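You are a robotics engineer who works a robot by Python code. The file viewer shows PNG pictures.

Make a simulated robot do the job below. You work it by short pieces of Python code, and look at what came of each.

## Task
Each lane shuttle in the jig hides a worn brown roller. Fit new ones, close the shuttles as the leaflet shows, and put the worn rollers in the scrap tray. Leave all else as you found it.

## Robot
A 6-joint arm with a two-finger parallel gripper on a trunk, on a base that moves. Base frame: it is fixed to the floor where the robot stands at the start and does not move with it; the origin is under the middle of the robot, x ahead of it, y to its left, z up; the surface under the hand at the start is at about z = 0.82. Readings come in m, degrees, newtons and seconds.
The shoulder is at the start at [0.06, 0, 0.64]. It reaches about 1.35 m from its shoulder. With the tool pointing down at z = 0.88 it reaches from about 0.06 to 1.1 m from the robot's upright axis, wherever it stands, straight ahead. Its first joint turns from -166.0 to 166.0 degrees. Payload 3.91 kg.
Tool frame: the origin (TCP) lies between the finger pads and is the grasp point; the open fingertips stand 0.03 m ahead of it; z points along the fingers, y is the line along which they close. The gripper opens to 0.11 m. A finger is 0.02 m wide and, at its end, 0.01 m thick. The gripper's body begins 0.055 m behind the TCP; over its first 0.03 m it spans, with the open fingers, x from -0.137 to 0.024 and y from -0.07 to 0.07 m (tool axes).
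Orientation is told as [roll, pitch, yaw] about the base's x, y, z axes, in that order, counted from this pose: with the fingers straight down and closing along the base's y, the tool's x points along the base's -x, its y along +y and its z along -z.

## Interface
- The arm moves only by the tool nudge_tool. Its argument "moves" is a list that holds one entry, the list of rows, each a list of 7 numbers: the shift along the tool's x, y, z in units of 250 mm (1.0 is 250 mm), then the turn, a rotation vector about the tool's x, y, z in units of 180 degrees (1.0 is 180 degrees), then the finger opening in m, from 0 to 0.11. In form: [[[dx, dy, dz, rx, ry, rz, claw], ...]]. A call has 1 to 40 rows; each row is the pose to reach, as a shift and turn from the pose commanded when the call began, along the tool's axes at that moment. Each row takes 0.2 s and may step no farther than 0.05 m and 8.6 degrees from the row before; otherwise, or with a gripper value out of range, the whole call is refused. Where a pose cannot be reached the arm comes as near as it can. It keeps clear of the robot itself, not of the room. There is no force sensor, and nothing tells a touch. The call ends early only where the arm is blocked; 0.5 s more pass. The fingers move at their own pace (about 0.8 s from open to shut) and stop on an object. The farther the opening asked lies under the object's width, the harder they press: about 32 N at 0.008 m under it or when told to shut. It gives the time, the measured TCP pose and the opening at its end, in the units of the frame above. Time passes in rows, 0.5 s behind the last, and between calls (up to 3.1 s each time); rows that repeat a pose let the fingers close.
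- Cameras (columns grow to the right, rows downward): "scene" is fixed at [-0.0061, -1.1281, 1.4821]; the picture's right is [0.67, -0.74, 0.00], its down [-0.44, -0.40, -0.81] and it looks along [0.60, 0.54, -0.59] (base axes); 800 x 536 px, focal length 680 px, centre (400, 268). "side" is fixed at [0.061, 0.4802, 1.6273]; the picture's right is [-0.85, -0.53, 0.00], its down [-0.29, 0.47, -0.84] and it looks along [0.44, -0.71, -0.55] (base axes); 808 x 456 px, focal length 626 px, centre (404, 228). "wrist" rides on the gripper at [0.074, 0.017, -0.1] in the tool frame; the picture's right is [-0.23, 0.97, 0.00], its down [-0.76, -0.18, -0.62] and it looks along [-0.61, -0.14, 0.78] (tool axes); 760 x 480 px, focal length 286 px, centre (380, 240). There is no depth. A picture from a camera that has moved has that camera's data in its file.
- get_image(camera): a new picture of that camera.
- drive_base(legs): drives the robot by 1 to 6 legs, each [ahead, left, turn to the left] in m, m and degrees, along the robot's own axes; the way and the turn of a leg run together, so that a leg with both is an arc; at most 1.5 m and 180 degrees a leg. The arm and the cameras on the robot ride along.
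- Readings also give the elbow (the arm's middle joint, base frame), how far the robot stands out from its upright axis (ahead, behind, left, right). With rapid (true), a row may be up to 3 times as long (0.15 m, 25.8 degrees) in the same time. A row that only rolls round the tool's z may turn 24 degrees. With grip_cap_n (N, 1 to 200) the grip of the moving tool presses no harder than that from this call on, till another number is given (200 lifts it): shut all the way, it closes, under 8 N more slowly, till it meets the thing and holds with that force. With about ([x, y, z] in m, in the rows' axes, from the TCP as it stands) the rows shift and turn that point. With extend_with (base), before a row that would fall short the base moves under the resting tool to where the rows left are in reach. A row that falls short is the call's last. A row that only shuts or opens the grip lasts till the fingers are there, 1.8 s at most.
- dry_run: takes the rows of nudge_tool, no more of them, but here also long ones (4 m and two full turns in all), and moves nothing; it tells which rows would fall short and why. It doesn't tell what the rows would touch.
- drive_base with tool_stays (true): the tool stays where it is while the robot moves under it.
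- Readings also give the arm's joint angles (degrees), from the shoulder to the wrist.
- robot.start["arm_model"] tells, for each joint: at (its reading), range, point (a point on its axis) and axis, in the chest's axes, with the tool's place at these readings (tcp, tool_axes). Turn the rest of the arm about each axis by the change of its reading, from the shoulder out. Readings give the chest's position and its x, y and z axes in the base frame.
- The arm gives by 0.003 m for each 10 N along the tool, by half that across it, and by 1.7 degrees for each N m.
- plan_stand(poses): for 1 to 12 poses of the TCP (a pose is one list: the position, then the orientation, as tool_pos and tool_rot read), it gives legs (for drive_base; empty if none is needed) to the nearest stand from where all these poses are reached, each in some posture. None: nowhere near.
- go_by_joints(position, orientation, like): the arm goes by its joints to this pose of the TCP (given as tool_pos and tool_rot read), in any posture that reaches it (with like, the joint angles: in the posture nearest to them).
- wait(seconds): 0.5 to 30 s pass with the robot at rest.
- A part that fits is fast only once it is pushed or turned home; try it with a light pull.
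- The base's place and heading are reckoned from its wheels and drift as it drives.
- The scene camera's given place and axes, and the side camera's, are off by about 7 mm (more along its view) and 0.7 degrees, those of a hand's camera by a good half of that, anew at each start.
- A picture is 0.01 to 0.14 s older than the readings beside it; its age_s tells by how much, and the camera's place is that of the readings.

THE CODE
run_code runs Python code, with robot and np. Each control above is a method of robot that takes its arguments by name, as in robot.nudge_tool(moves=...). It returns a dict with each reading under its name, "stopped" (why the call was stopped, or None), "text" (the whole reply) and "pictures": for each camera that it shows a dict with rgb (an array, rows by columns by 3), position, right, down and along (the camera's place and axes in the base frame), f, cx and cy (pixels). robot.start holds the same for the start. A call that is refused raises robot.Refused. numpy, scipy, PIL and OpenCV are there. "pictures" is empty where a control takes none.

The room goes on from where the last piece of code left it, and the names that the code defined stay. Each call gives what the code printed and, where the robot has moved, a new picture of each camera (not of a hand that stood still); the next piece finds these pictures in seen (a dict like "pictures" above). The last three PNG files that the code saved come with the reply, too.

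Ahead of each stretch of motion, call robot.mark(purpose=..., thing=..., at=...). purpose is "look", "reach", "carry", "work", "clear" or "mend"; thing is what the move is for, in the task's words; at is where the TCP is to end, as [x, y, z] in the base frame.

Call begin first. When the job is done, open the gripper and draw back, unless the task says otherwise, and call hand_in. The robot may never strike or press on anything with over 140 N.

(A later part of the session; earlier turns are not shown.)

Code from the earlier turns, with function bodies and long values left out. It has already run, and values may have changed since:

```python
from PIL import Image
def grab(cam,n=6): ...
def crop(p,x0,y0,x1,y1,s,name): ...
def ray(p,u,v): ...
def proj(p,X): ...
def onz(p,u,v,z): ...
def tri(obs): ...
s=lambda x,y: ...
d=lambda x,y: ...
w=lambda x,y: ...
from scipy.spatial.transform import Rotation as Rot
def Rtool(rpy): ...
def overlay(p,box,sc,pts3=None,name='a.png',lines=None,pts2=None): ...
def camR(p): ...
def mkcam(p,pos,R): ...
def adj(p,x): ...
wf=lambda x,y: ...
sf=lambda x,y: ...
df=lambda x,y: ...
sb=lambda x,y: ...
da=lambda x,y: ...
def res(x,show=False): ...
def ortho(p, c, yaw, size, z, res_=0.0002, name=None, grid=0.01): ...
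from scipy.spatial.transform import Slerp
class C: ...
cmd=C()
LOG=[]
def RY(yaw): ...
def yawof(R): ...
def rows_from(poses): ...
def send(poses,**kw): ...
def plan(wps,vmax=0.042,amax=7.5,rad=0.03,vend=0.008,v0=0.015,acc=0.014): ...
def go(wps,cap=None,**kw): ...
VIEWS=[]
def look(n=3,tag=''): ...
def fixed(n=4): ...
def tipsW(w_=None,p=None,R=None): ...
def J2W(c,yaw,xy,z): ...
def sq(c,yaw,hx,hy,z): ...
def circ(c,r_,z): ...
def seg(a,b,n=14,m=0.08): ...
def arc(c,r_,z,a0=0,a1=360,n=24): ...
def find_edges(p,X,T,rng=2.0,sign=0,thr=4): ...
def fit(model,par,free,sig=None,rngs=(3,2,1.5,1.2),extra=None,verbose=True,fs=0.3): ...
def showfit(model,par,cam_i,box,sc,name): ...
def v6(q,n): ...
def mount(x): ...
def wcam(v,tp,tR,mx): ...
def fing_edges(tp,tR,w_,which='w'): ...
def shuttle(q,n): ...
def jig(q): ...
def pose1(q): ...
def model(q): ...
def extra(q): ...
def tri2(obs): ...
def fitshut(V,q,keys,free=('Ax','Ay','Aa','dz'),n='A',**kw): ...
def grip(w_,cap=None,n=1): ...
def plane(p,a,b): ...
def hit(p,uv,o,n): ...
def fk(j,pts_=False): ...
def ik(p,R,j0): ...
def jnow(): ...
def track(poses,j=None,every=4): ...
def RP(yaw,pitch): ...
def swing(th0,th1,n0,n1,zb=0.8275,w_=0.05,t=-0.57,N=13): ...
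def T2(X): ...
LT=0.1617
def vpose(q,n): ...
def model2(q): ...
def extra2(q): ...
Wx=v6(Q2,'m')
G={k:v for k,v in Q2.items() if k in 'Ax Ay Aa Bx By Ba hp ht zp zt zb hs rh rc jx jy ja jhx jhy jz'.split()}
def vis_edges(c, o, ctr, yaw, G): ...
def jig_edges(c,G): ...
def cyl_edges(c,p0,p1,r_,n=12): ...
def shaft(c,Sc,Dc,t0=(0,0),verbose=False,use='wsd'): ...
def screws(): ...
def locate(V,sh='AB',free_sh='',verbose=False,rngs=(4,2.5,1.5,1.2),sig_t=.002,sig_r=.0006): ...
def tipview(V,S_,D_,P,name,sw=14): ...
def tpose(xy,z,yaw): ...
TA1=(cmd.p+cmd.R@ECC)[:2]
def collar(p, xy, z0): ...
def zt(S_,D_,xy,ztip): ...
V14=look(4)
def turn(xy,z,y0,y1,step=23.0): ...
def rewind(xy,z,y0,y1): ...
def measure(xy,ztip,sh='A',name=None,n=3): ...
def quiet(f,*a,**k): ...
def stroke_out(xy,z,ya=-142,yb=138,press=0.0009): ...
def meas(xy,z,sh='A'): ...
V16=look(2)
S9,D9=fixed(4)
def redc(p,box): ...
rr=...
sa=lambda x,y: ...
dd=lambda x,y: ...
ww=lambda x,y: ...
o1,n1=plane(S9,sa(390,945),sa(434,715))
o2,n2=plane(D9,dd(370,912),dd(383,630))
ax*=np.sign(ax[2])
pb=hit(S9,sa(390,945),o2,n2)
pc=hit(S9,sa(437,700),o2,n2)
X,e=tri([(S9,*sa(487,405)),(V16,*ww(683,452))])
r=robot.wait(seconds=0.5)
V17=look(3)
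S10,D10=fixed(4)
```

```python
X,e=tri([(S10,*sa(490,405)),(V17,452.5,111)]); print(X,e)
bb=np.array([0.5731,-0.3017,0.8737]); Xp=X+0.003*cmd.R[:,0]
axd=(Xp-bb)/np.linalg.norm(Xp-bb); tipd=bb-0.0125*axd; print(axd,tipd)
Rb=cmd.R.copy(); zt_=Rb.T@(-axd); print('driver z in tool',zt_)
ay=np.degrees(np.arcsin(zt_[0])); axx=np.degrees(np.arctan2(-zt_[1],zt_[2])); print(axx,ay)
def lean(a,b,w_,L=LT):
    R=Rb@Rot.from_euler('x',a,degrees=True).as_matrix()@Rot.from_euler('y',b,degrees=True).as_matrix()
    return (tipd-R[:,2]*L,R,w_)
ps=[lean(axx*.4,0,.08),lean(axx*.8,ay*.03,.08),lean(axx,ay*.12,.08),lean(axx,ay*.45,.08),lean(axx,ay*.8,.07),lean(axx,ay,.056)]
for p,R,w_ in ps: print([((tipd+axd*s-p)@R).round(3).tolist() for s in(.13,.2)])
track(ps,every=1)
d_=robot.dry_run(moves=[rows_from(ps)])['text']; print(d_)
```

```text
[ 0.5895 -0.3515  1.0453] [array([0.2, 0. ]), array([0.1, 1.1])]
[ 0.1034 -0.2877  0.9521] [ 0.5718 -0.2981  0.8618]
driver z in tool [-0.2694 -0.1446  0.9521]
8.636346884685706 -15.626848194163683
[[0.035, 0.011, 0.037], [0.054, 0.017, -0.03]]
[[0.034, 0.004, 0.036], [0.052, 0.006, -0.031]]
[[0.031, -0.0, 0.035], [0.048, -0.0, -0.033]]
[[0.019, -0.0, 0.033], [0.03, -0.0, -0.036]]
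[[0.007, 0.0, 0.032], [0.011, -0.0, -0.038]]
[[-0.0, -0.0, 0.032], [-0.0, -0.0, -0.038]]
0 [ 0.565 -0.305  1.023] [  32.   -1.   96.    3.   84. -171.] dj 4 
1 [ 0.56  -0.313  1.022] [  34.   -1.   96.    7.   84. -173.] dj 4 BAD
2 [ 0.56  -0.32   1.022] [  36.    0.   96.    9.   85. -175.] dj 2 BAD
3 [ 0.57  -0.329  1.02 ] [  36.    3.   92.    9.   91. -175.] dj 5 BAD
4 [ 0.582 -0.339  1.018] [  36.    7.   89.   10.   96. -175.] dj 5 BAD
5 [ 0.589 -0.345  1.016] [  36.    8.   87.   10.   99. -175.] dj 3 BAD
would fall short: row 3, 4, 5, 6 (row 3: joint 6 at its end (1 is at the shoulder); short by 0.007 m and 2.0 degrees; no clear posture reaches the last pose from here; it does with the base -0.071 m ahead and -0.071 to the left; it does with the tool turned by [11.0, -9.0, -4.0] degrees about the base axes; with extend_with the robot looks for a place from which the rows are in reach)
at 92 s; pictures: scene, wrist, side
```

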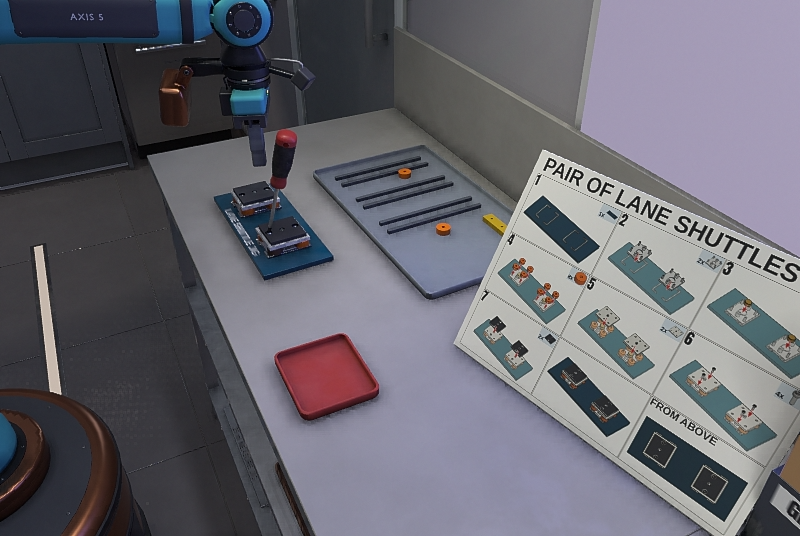

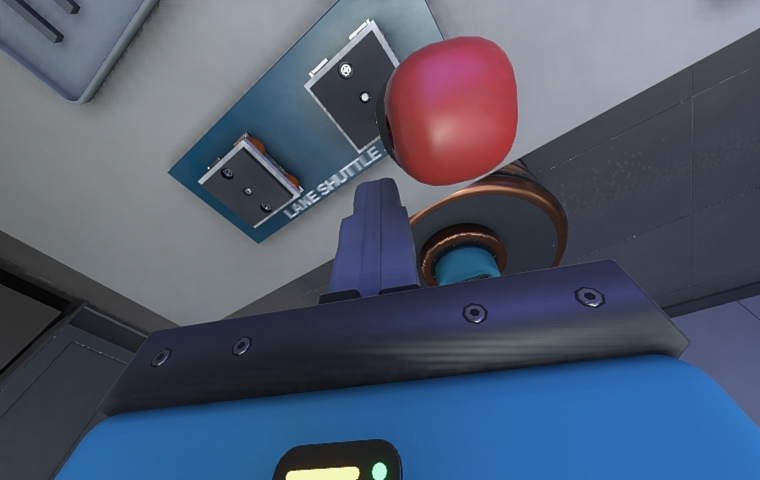

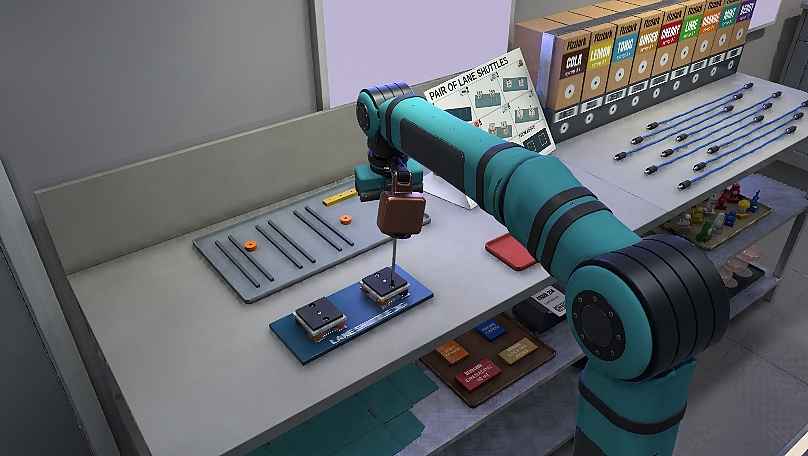

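```python
def lean(a,b,c_,w_,L=LT):
    R=Rb@Rot.from_euler('XYZ',[a,b,c_],degrees=True).as_matrix()
    return (tipd-R[:,2]*L,R,w_)
ps=[lean(axx*.4,0,2.5,.08),lean(axx*.8,ay*.03,5,.08),lean(axx,ay*.12,6,.08),lean(axx,ay*.45,6,.08),lean(axx,ay*.8,6,.07),lean(axx,ay,6,.056)]
d_=robot.dry_run(moves=[rows_from(ps)])['text']; print(d_)
if 'every row' in d_:
    r=send(ps)
    V18=look(3); S11,D11=fixed(3)
    L=tipsW()+[np.array([cmd.p-0.044*cmd.R[:,2],cmd.p+LT*cmd.R[:,2]])]
    overlay(S11,(225,90,345,260),7,None,'a.png',L); overlay(V18,(280,80,480,320),5,None,'b.png',L); overlay(D11,(345,170,455,310),8,None,'c.png',L)
```

```text
every row is in reach
t 93.3 cmd [ 0.5885 -0.3446  1.0158] [ -7.27 -16.29 134.23] err mm [-0.6  0.  -0.2] rot [-7.2, -16.0, 134.3] w 0.056 stopped None
cam given in cmd tool frame [ 0.0714  0.0177 -0.1   ] [ 0.08 -0.04 -0.19]
at 93 s; pictures: scene, wrist, side, a.png, b.png, c.png
```

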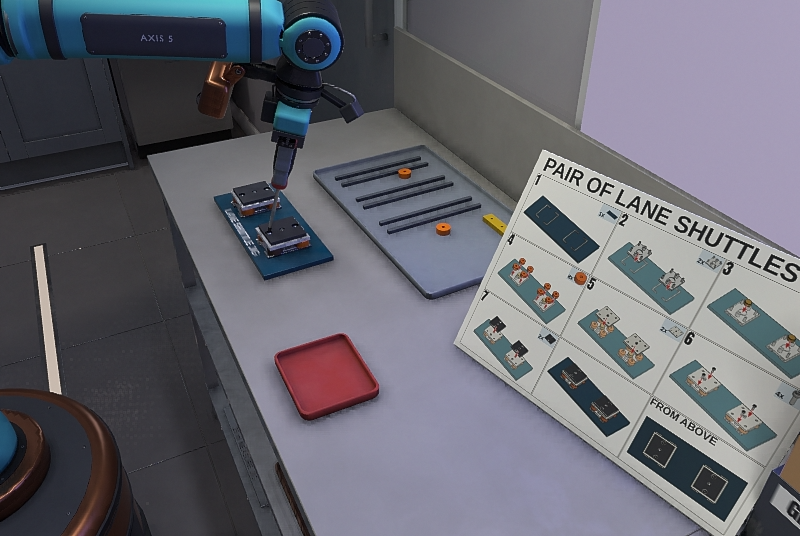

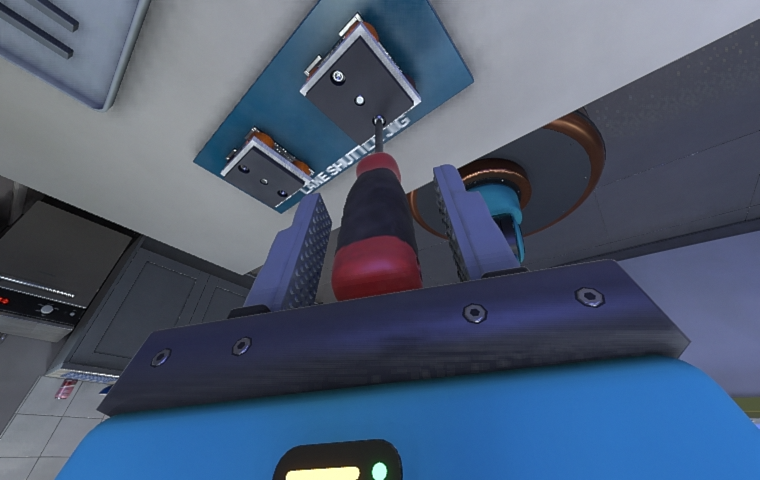

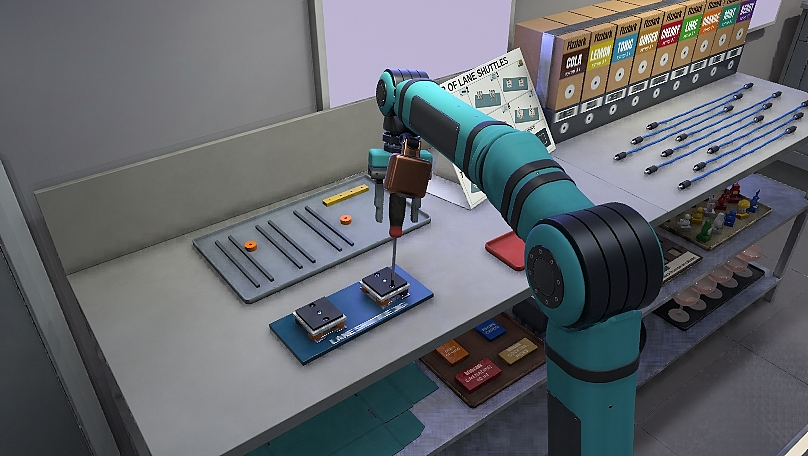

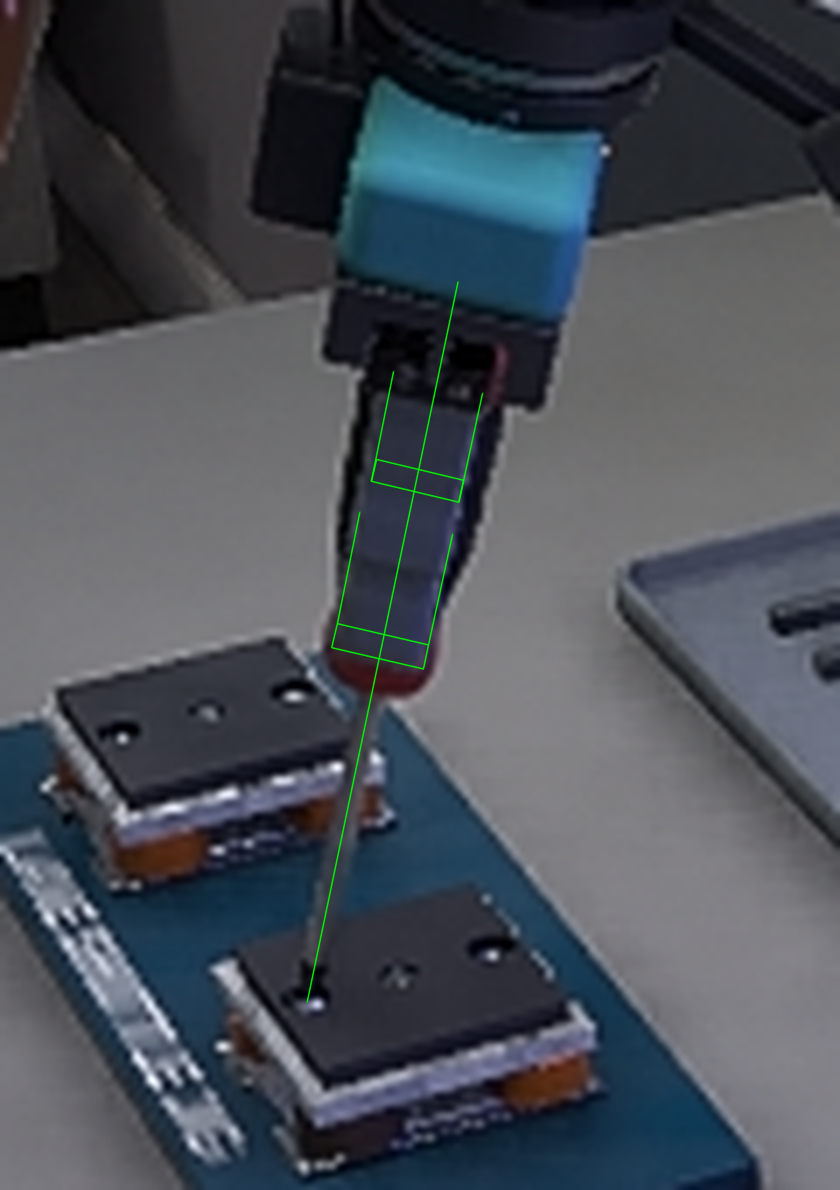

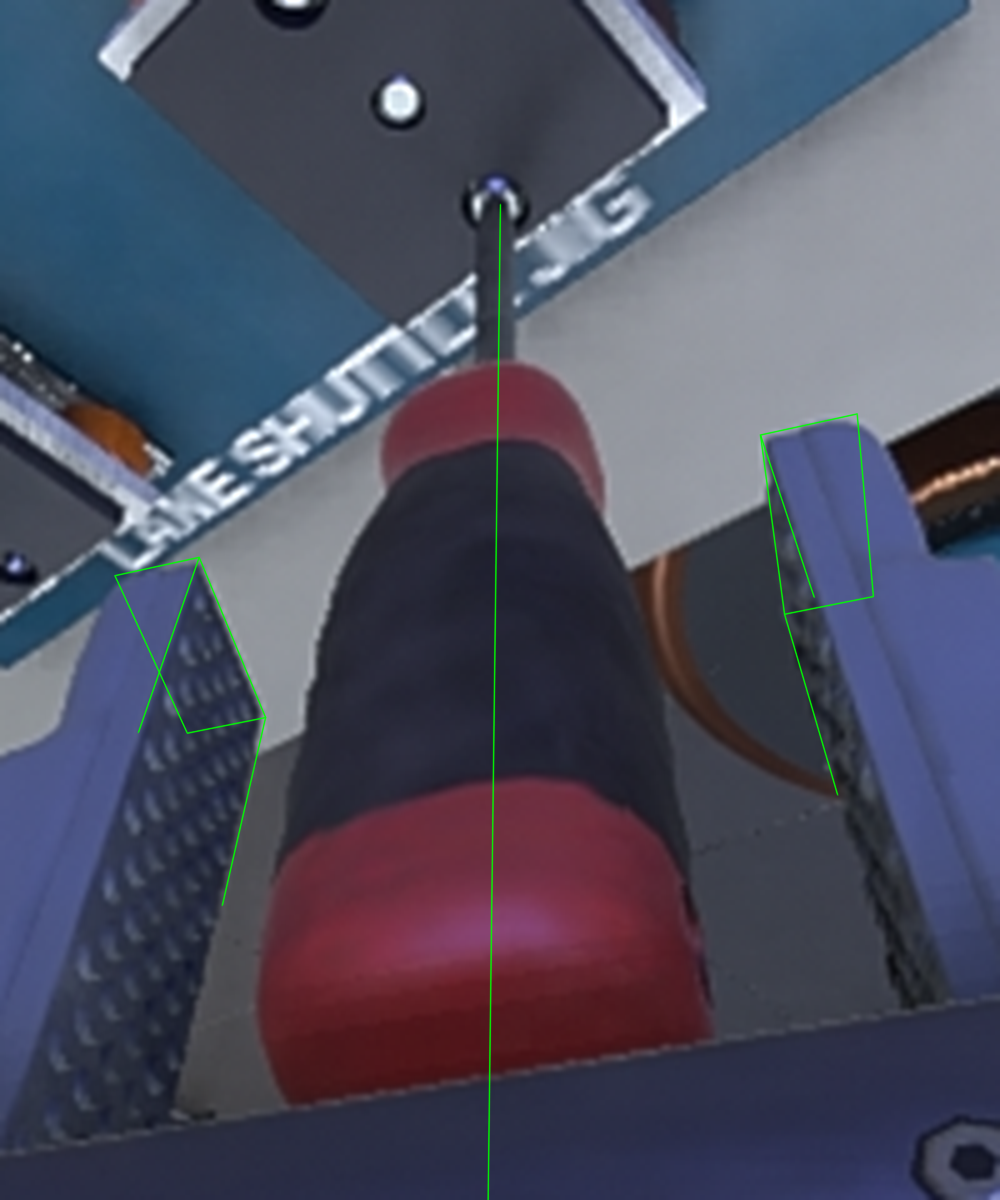

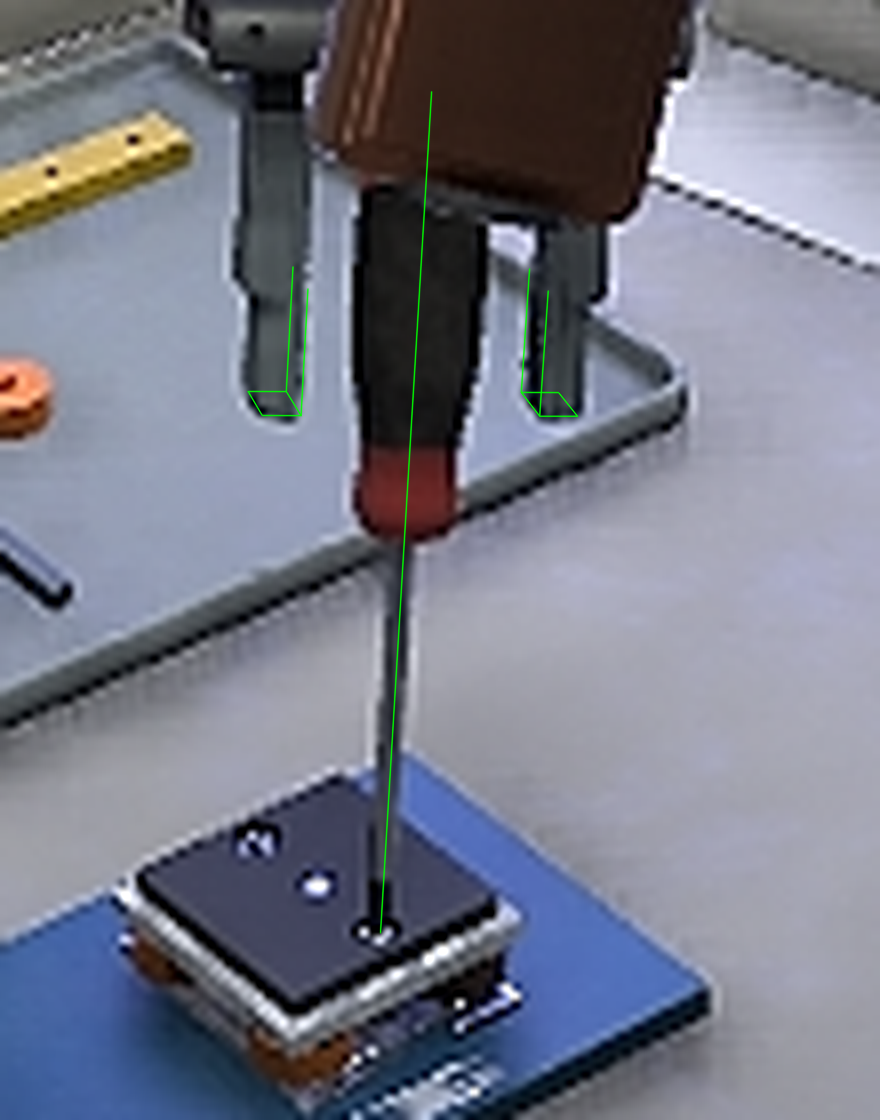

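```python
r=send([(cmd.p+0.001*cmd.R[:,0],cmd.R.copy(),0.0)]*3,grip_cap_n=200) if False else grip(0.0,200)
if r['width']>0.028:
    R1=cmd.R.copy(); sl=Slerp([0,1],Rot.from_matrix([R1,RY(132)]))
    ps=[]
    for u in(.08,.22,.4,.6,.78,.92,1):
        R=sl(u).as_matrix(); ps.append((tipd+np.array([0,0.001*u,0.0005*u])-R[:,2]*LT,R,0.0))
    print(robot.dry_run(moves=[rows_from(ps)])['text'])
    r=send(ps)
V19=look(4); S12,D12=fixed(4)
L=[np.array([cmd.p-0.044*cmd.R[:,2],cmd.p+LT*cmd.R[:,2]])]
overlay(V19,(280,60,480,320),4.5,None,'b.png',L); tipview(V19,S12,D12,[*tipd[:2],0.863],'a.png')
```

```text
t 93.8 cmd [ 0.5885 -0.3446  1.0158] [ -7.27 -16.29 134.23] err mm [-0.6 -0.4  0.8] rot [-7.3, -16.4, 134.4] w 0.0291 stopped None
every row is in reach
t 95.7 cmd [ 0.5718 -0.2971  1.024 ] [  0.   0. 132.] err mm [-0.1 -0.2 -0.4] rot [-0.1, -0.1, 132.3] w 0.029 stopped None
cam given in cmd tool frame [ 0.0746  0.0174 -0.1005] [ 0.14 -0.21 -0.22]
at 96 s; pictures: scene, wrist, side, b.png, a.png
```

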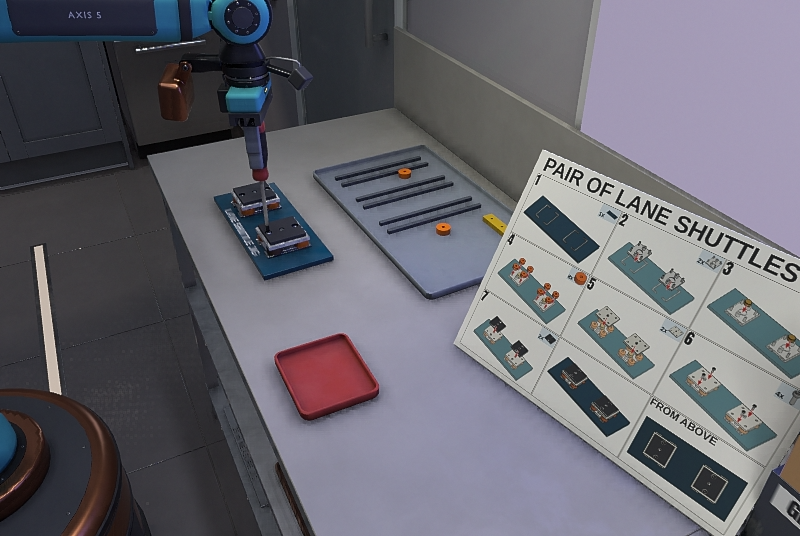

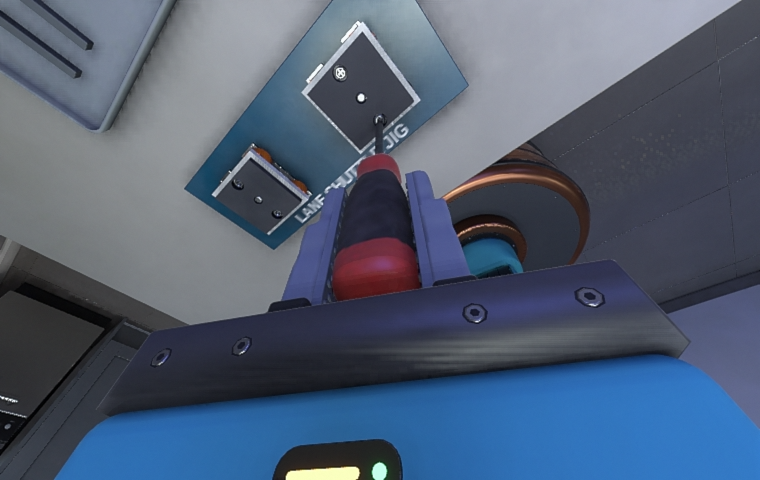

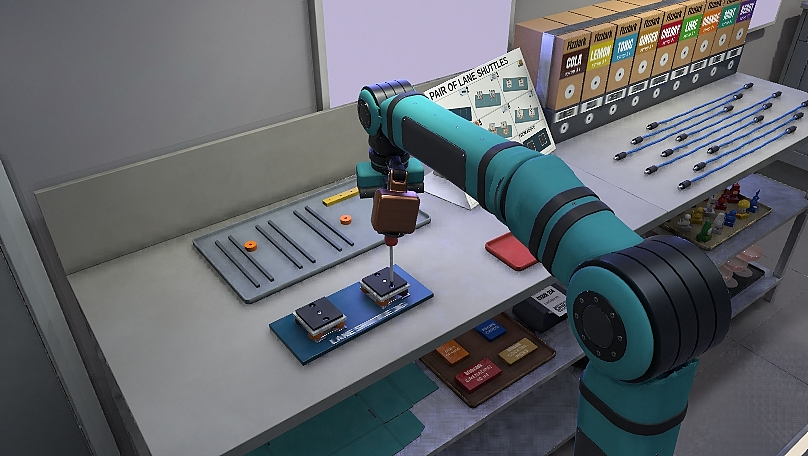

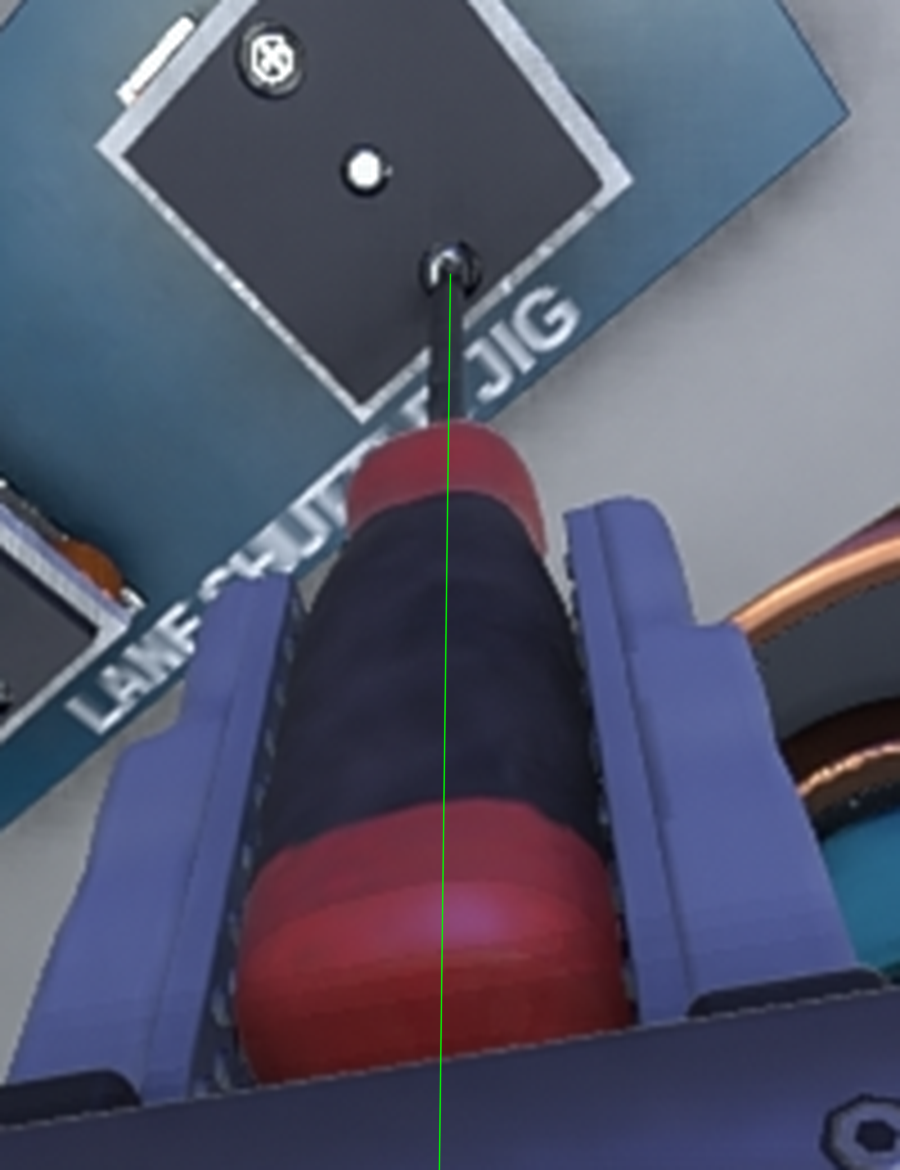

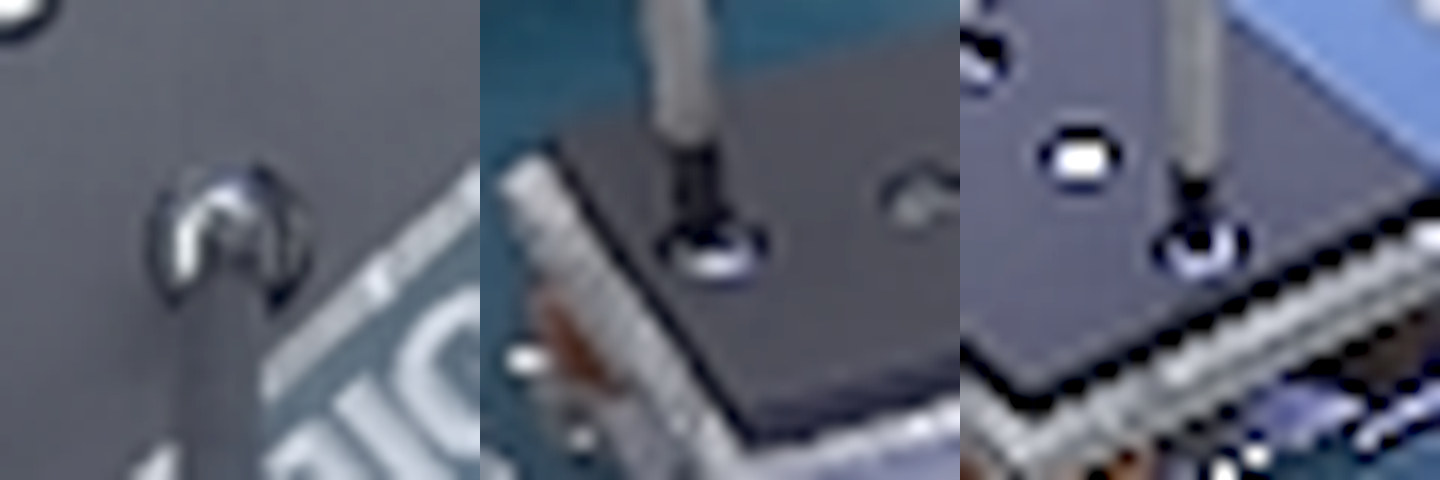

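```python
p0=cmd.p.copy()
r=send([(p0+[0,0,0.003],cmd.R.copy(),0.),(p0+[0,0,0.008],cmd.R.copy(),0.),(p0+[0,0,0.013],cmd.R.copy(),0.)])
V20=look(8); S13,D13=fixed(8)
tipview(V20,S13,D13,[*tipd[:2],0.866],'a.png')
crop(S13,245,195,320,265,16,'b.png'); crop(D13,355,255,425,315,18,'c.png')
```

```text
t 96.7 cmd [ 0.5718 -0.2971  1.037 ] [  0.   0. 132.] err mm [ 0.5  0.1 -1. ] rot [-0.1, -0.2, 132.3] w 0.029 stopped None
cam given in cmd tool frame [ 0.0742  0.017  -0.0997] [ 0.24 -0.2  -0.18]
at 97 s; pictures: scene, wrist, side, a.png, b.png, c.png
```

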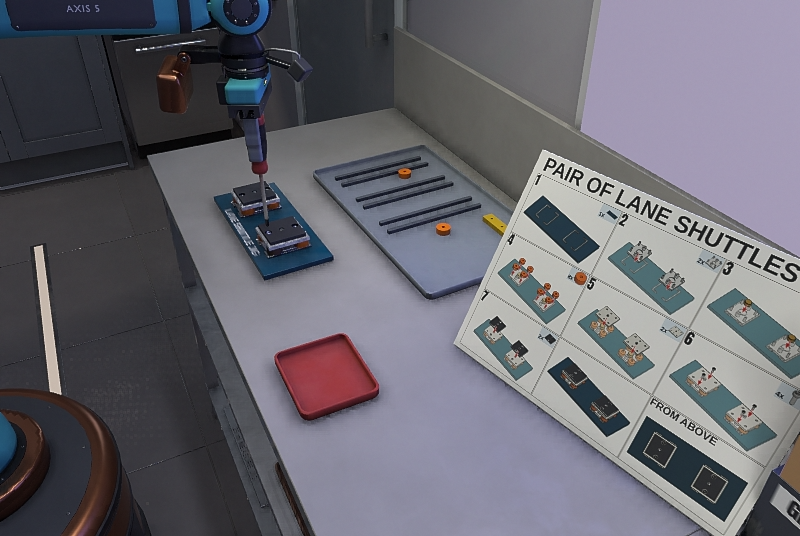

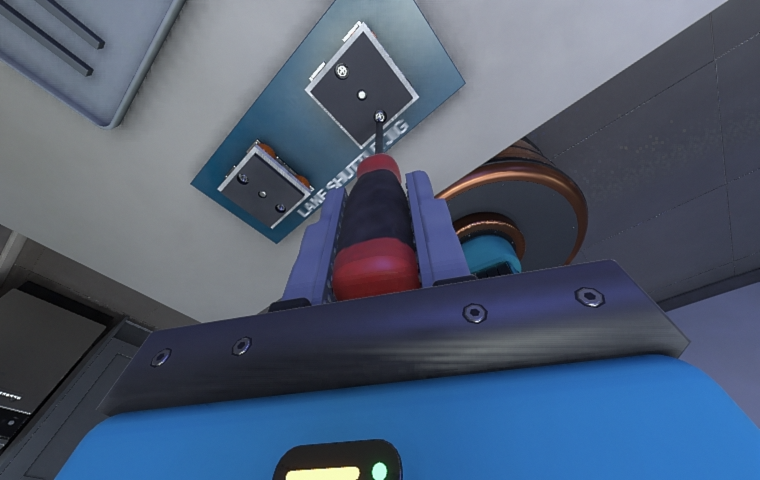

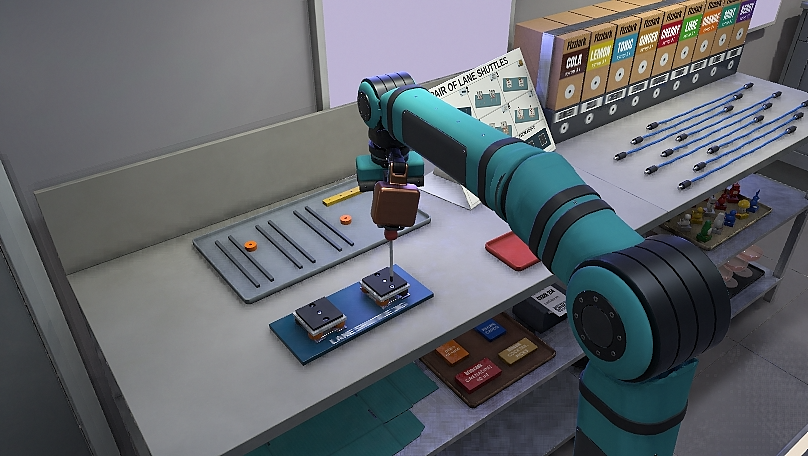

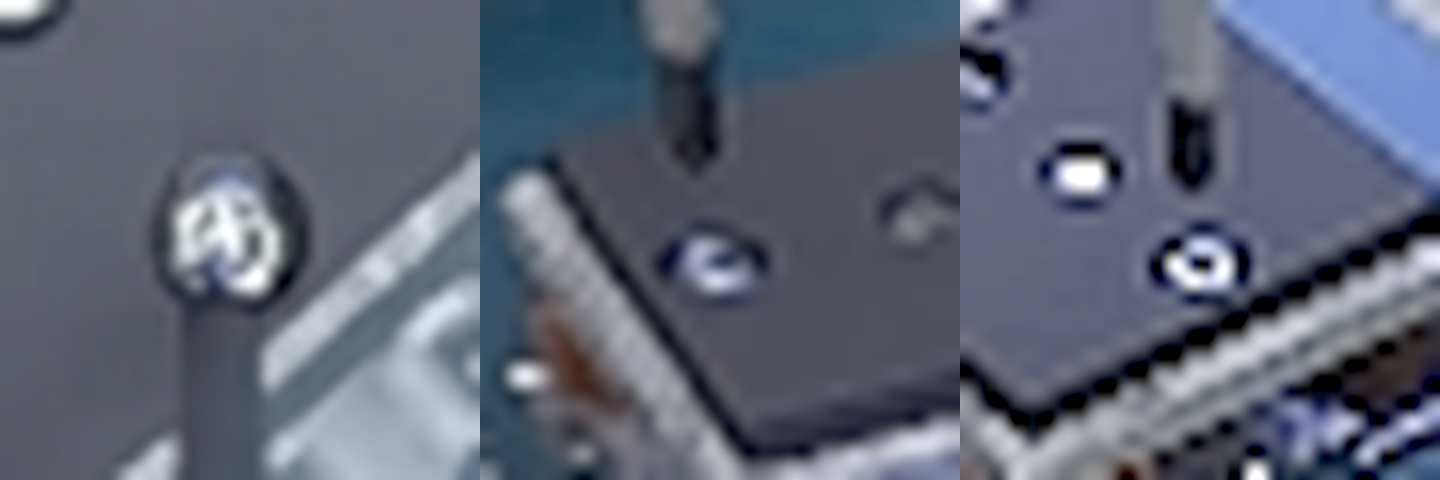

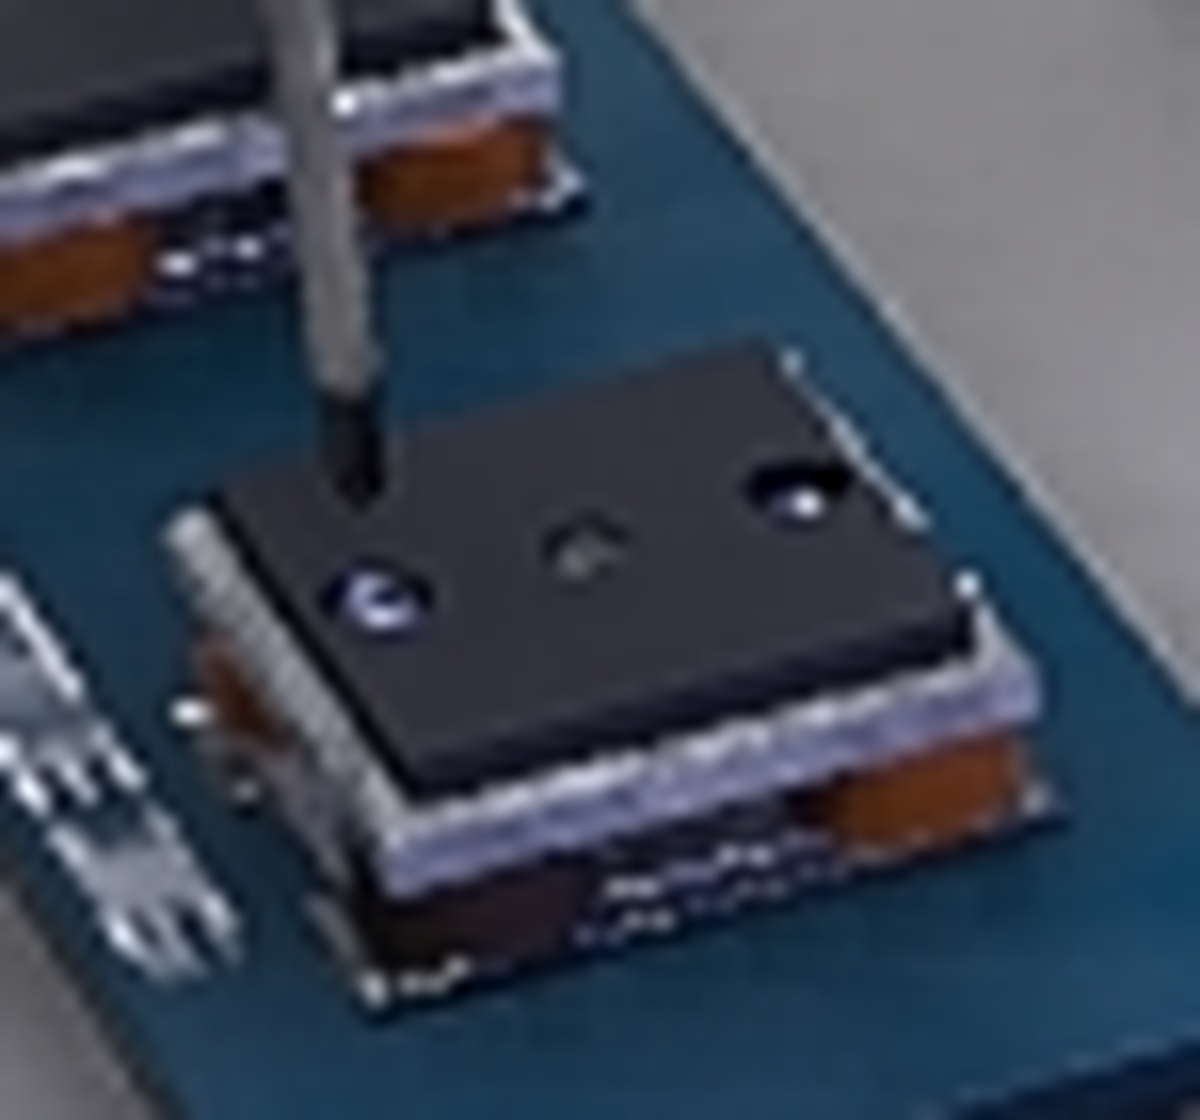

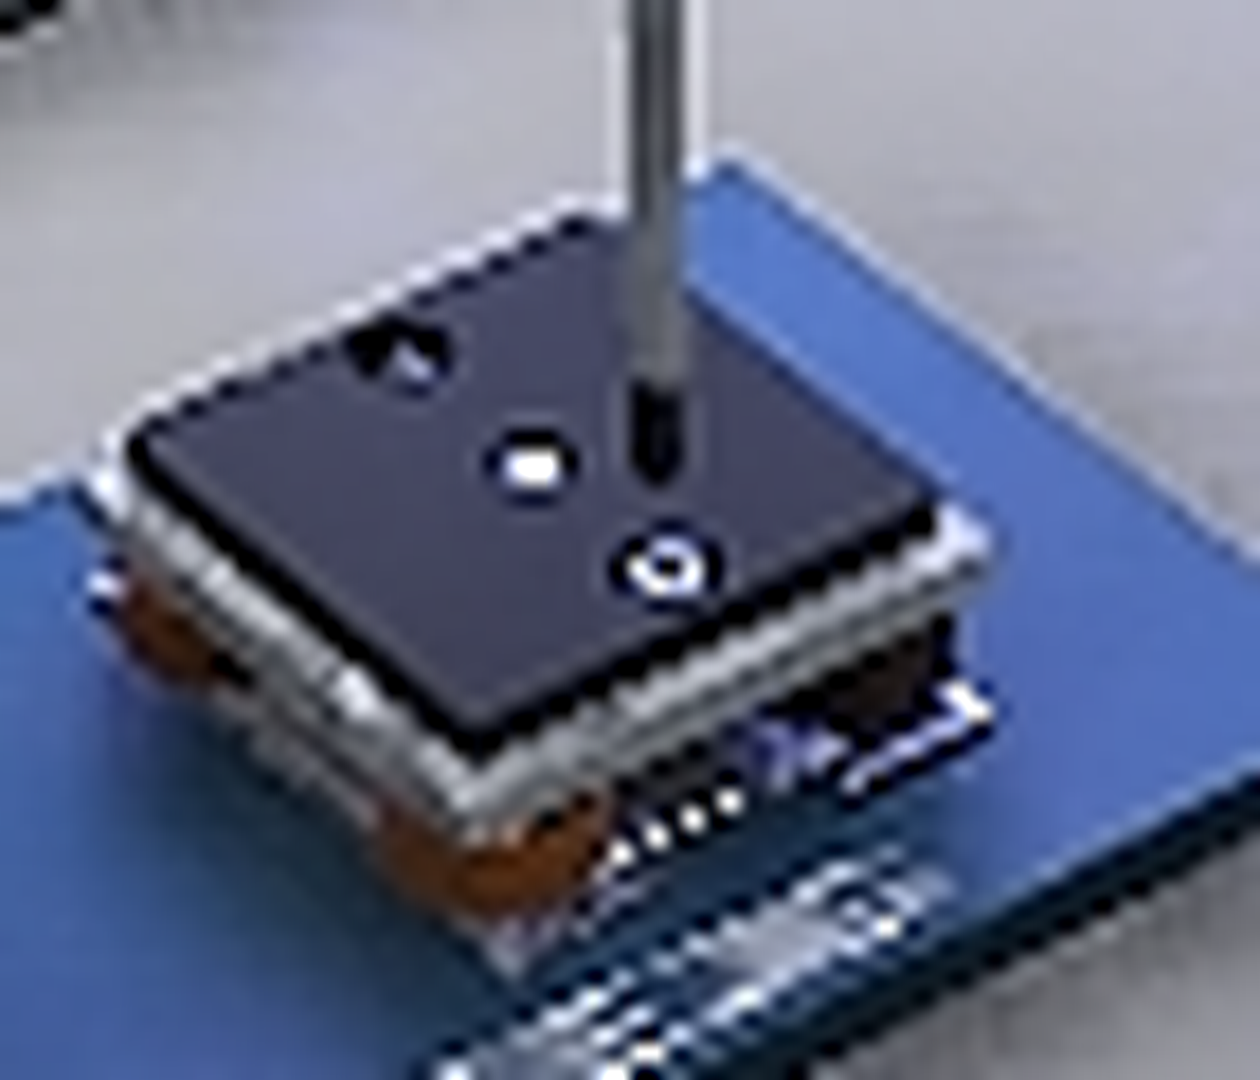

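```python
def fitjig(V,S_,D_,verbose=True,sh='AB',init=None):
    for p_ in(V,S_,D_): find_edges(p_,*seg([.6,-.3,.8],[.6,-.2,.8]))
    q=dict(G); q.update({'t%d'%i:0. for i in range(6)}); q.update(init or {})
    c0=wcam(V,V['tp'],V['tR'],Wx); G0=dict(q)
    def ps(q): x=v6(q,'t'); return V['tp']+x[:3],Rot.from_rotvec(x[3:]).as_matrix()@V['tR']
    def m(q):
        c=wcam(V,*ps(q),Wx); j=jig(q); E=[(c,*e) for e in jig_edges(c0,q)] if len(jig_edges(c0,q))==len(jig_edges(c0,G0)) else [(c,*e) for e in jig_edges(c0,G0)]
        for n in sh:
            o=shuttle(q,n); E+=[(c,*e) for e in vis_edges(c0,o,(G0[n+'x'],G0[n+'y']),G0[n+'a'],G0)]
            E+=[(S_,*o[k]) for k in['pL','pbN','pbR','tbR']]+[(D_,*o[k]) for k in['pbN','pbL','pF']]
        E+=[(S_,*j[k]) for k in['F','R']]+[(D_,*j[k]) for k in['F1','R','N','L']]
        return E
    fr=['t%d'%i for i in range(6)]+[n+k for n in sh+'j' for k in 'xya']
    sig={'t%d'%i:[.001,.001,.002,.0006,.0006,.005][i] for i in range(6)}
    o=fit(m,q,fr,sig=sig,rngs=(3,2,1.5,1.2),verbose=verbose); o['_m']=m
    return o
def rotG(da,piv):
    a=np.radians(da); M=np.array([[np.cos(a),-np.sin(a)],[np.sin(a),np.cos(a)]]); o={}
    for n in 'ABj':
        p=np.array(piv)+M@(np.array([G[n+'x'],G[n+'y']])-piv); o.update({n+'x':p[0],n+'y':p[1],n+'a':G[n+'a']+da})
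    return o
o=fitjig(V20,S13,D13,init=rotG(1.7,TA1))
print({k:round(G[k],4) for k in['jx','jy','ja']})
G.update({n+k:o[n+k] for n in 'ABj' for k in 'xya'})
showfit(o['_m'],o,V20,(170,0,480,260),4.5,'a.png')
c,o2=locate(V20,free_sh='A'); tip,so=shaft(c,S13,D13,(0,0)); print(screws(), zt(S13,D13,tip[:2],tip[2])-[0.0983,0.0970])
```

```text
n 582 med px 0.10135813585594877
{'t0': (0.00033, 0.00014), 't1': (-0.00102, 0.00025), 't2': (-0.00123, 0.00019), 't3': (0.00607, 0.00125), 't4': (-4e-05, 0.00058), 't5': (0.00433, 0.00089), 'Ax': (0.59445, 9e-05), 'Ay': (-0.30513, 0.0001), 'Aa': (-19.51822, 0.1012), 'Bx': (0.64466, 9e-05), 'By': (-0.16608, 9e-05), 'Ba': (-19.593, 0.12487), 'jx': (0.61957, 8e-05), 'jy': (-0.23575, 0.0001), 'ja': (-19.72286, 0.05157)}
{'jx': np.float64(0.6208), 'jy': np.float64(-0.236), 'ja': np.float64(-21.2126)}
located: tool-cmd mm [ 0.24 -1.47 -1.22] deg [ 0.42 -0.01  0.24] n 277 {'A': [0.5944, -0.3054, -19.4803]}
shaft in tool mm -0.34 -0.6 r [np.float64(2.84), np.float64(3.02), np.float64(2.84)] tip [ 0.5723 -0.2967  0.8741]
{'A1': array([ 0.5722, -0.2972]), 'A2': array([ 0.6167, -0.313 ]), 'B1': array([ 0.6224, -0.1582]), 'B2': array([ 0.6669, -0.174 ])} [0.8736 0.8734]
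at 97 s; pictures: a.png
```

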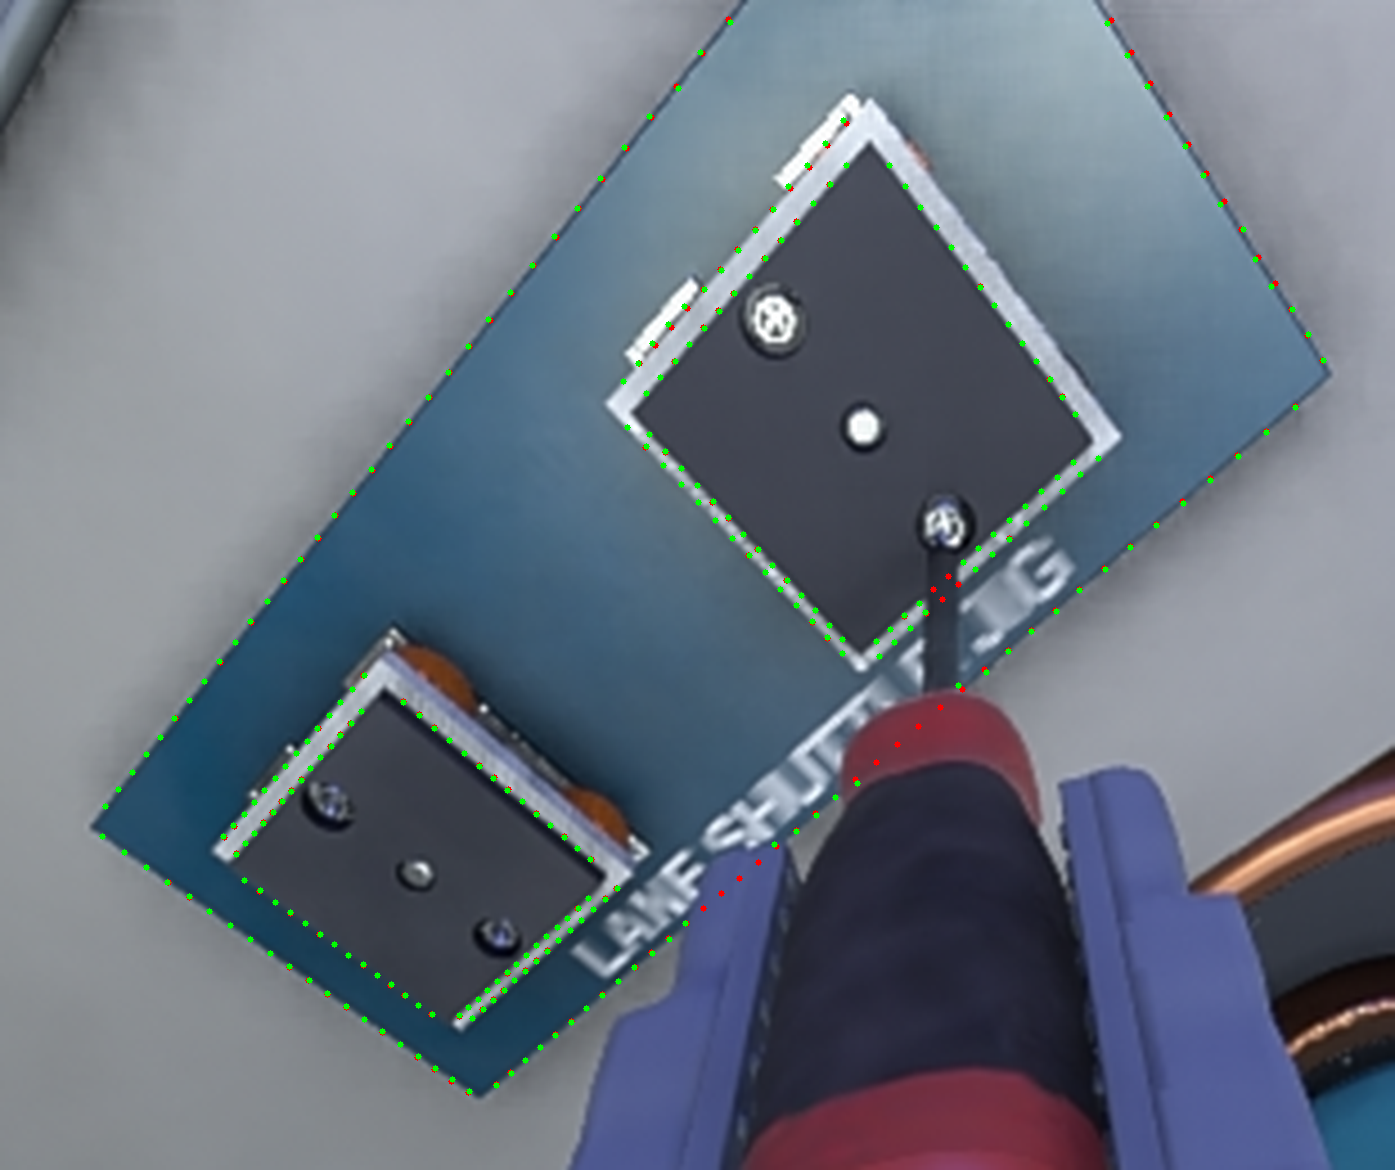

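```python
ECC=np.array([-0.0003,-0.0006,0.1617])
TA1=np.array([0.5720,-0.2971])
def probe(xy,z,sh='A'):
    V=quiet(look,3); S_,D_=fixed(3); c,o=quiet(locate,V,free_sh=sh)
    jo=fixjig(S_,D_)
    r=LOG[-1]['r']; zw=(c['ap']+c['aR']@ECC)[2]
    print('t',r['clock'],'yaw %.1f'%yawof(cmd.R)[2],'read',r['tool_rot'][2],'twist %.2f'%np.degrees(o['t5']),'z %.5f collar %.4f cmd %.4f'%(zw,np.mean(zt(S_,D_,xy,z)-[0.0983,0.0970]),(cmd.p+cmd.R@ECC)[2]),'d',(v6(o,'t')[:2]*1e3).round(1),sh,np.round([o[sh+'x'],o[sh+'y'],o[sh+'a']],4),'jig %.2f'%jo['ja'],'w',r['width'],r['stopped'])
    return dict(z=zw,tw=np.degrees(o['t5']),ja=jo['ja'],V=V,S=S_,D=D_,o=o,w=r['width'],im=tipview(V,S_,D_,[*xy,0.863],None))
def fixjig(S_,D_):
    for p_ in(S_,D_): find_edges(p_,*seg([.6,-.3,.8],[.6,-.2,.8]))
    def m(q):
        j=jig(q); return [(S_,*j[k]) for k in['F','R']]+[(D_,*j[k]) for k in['F1','R','N','L']]
    return fit(m,dict(G),['jx','jy','ja'],rngs=(3,1.5,1.2),verbose=False)
robot.mark(purpose='work',thing='front screw of the right shuttle, unscrew',at=[*TA1,0.8595+LT])
ps=[tpose(TA1,0.872,128)]+rewind(TA1,0.872,128,40)+[tpose(TA1,0.866,40),tpose(TA1,0.862,40),tpose(TA1,0.8594,40)]
r=send(ps); P0=probe(TA1,0.860); PR=[P0]
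for y in(48,56,64,72):
    r=quiet(send,[tpose(TA1,0.8594,y)]); P_=probe(TA1,0.860); PR.append(P_)
    if abs(P_['tw']-P0['tw'])>0.35 or abs(P_['ja']-P0['ja'])>0.3 or P_['w']>0.0296: break
Image.fromarray(np.vstack([PR[0]['im'],PR[-1]['im']])).save('a.png')
```

```text
t 98.7 cmd [ 0.5714 -0.2968  1.0211] [ 0.  0. 40.] err mm [-1.9  0.5  1.7] rot [-0.1, 0.3, 40.0] w 0.029 stopped None
t 98.7 yaw 40.0 read 40.0 twist 0.16 z 0.86032 collar 0.8590 cmd 0.8594 d [ 0.3 -0.2] A [  0.5945  -0.3052 -19.3637] jig -19.59 w 0.029 None
t 99.4 yaw 48.0 read 47.6 twist -0.27 z 0.86035 collar 0.8591 cmd 0.8594 d [0.4 0.1] A [  0.5945  -0.3051 -19.4544] jig -19.59 w 0.029 None
at 99 s; pictures: scene, wrist, side, a.png
```

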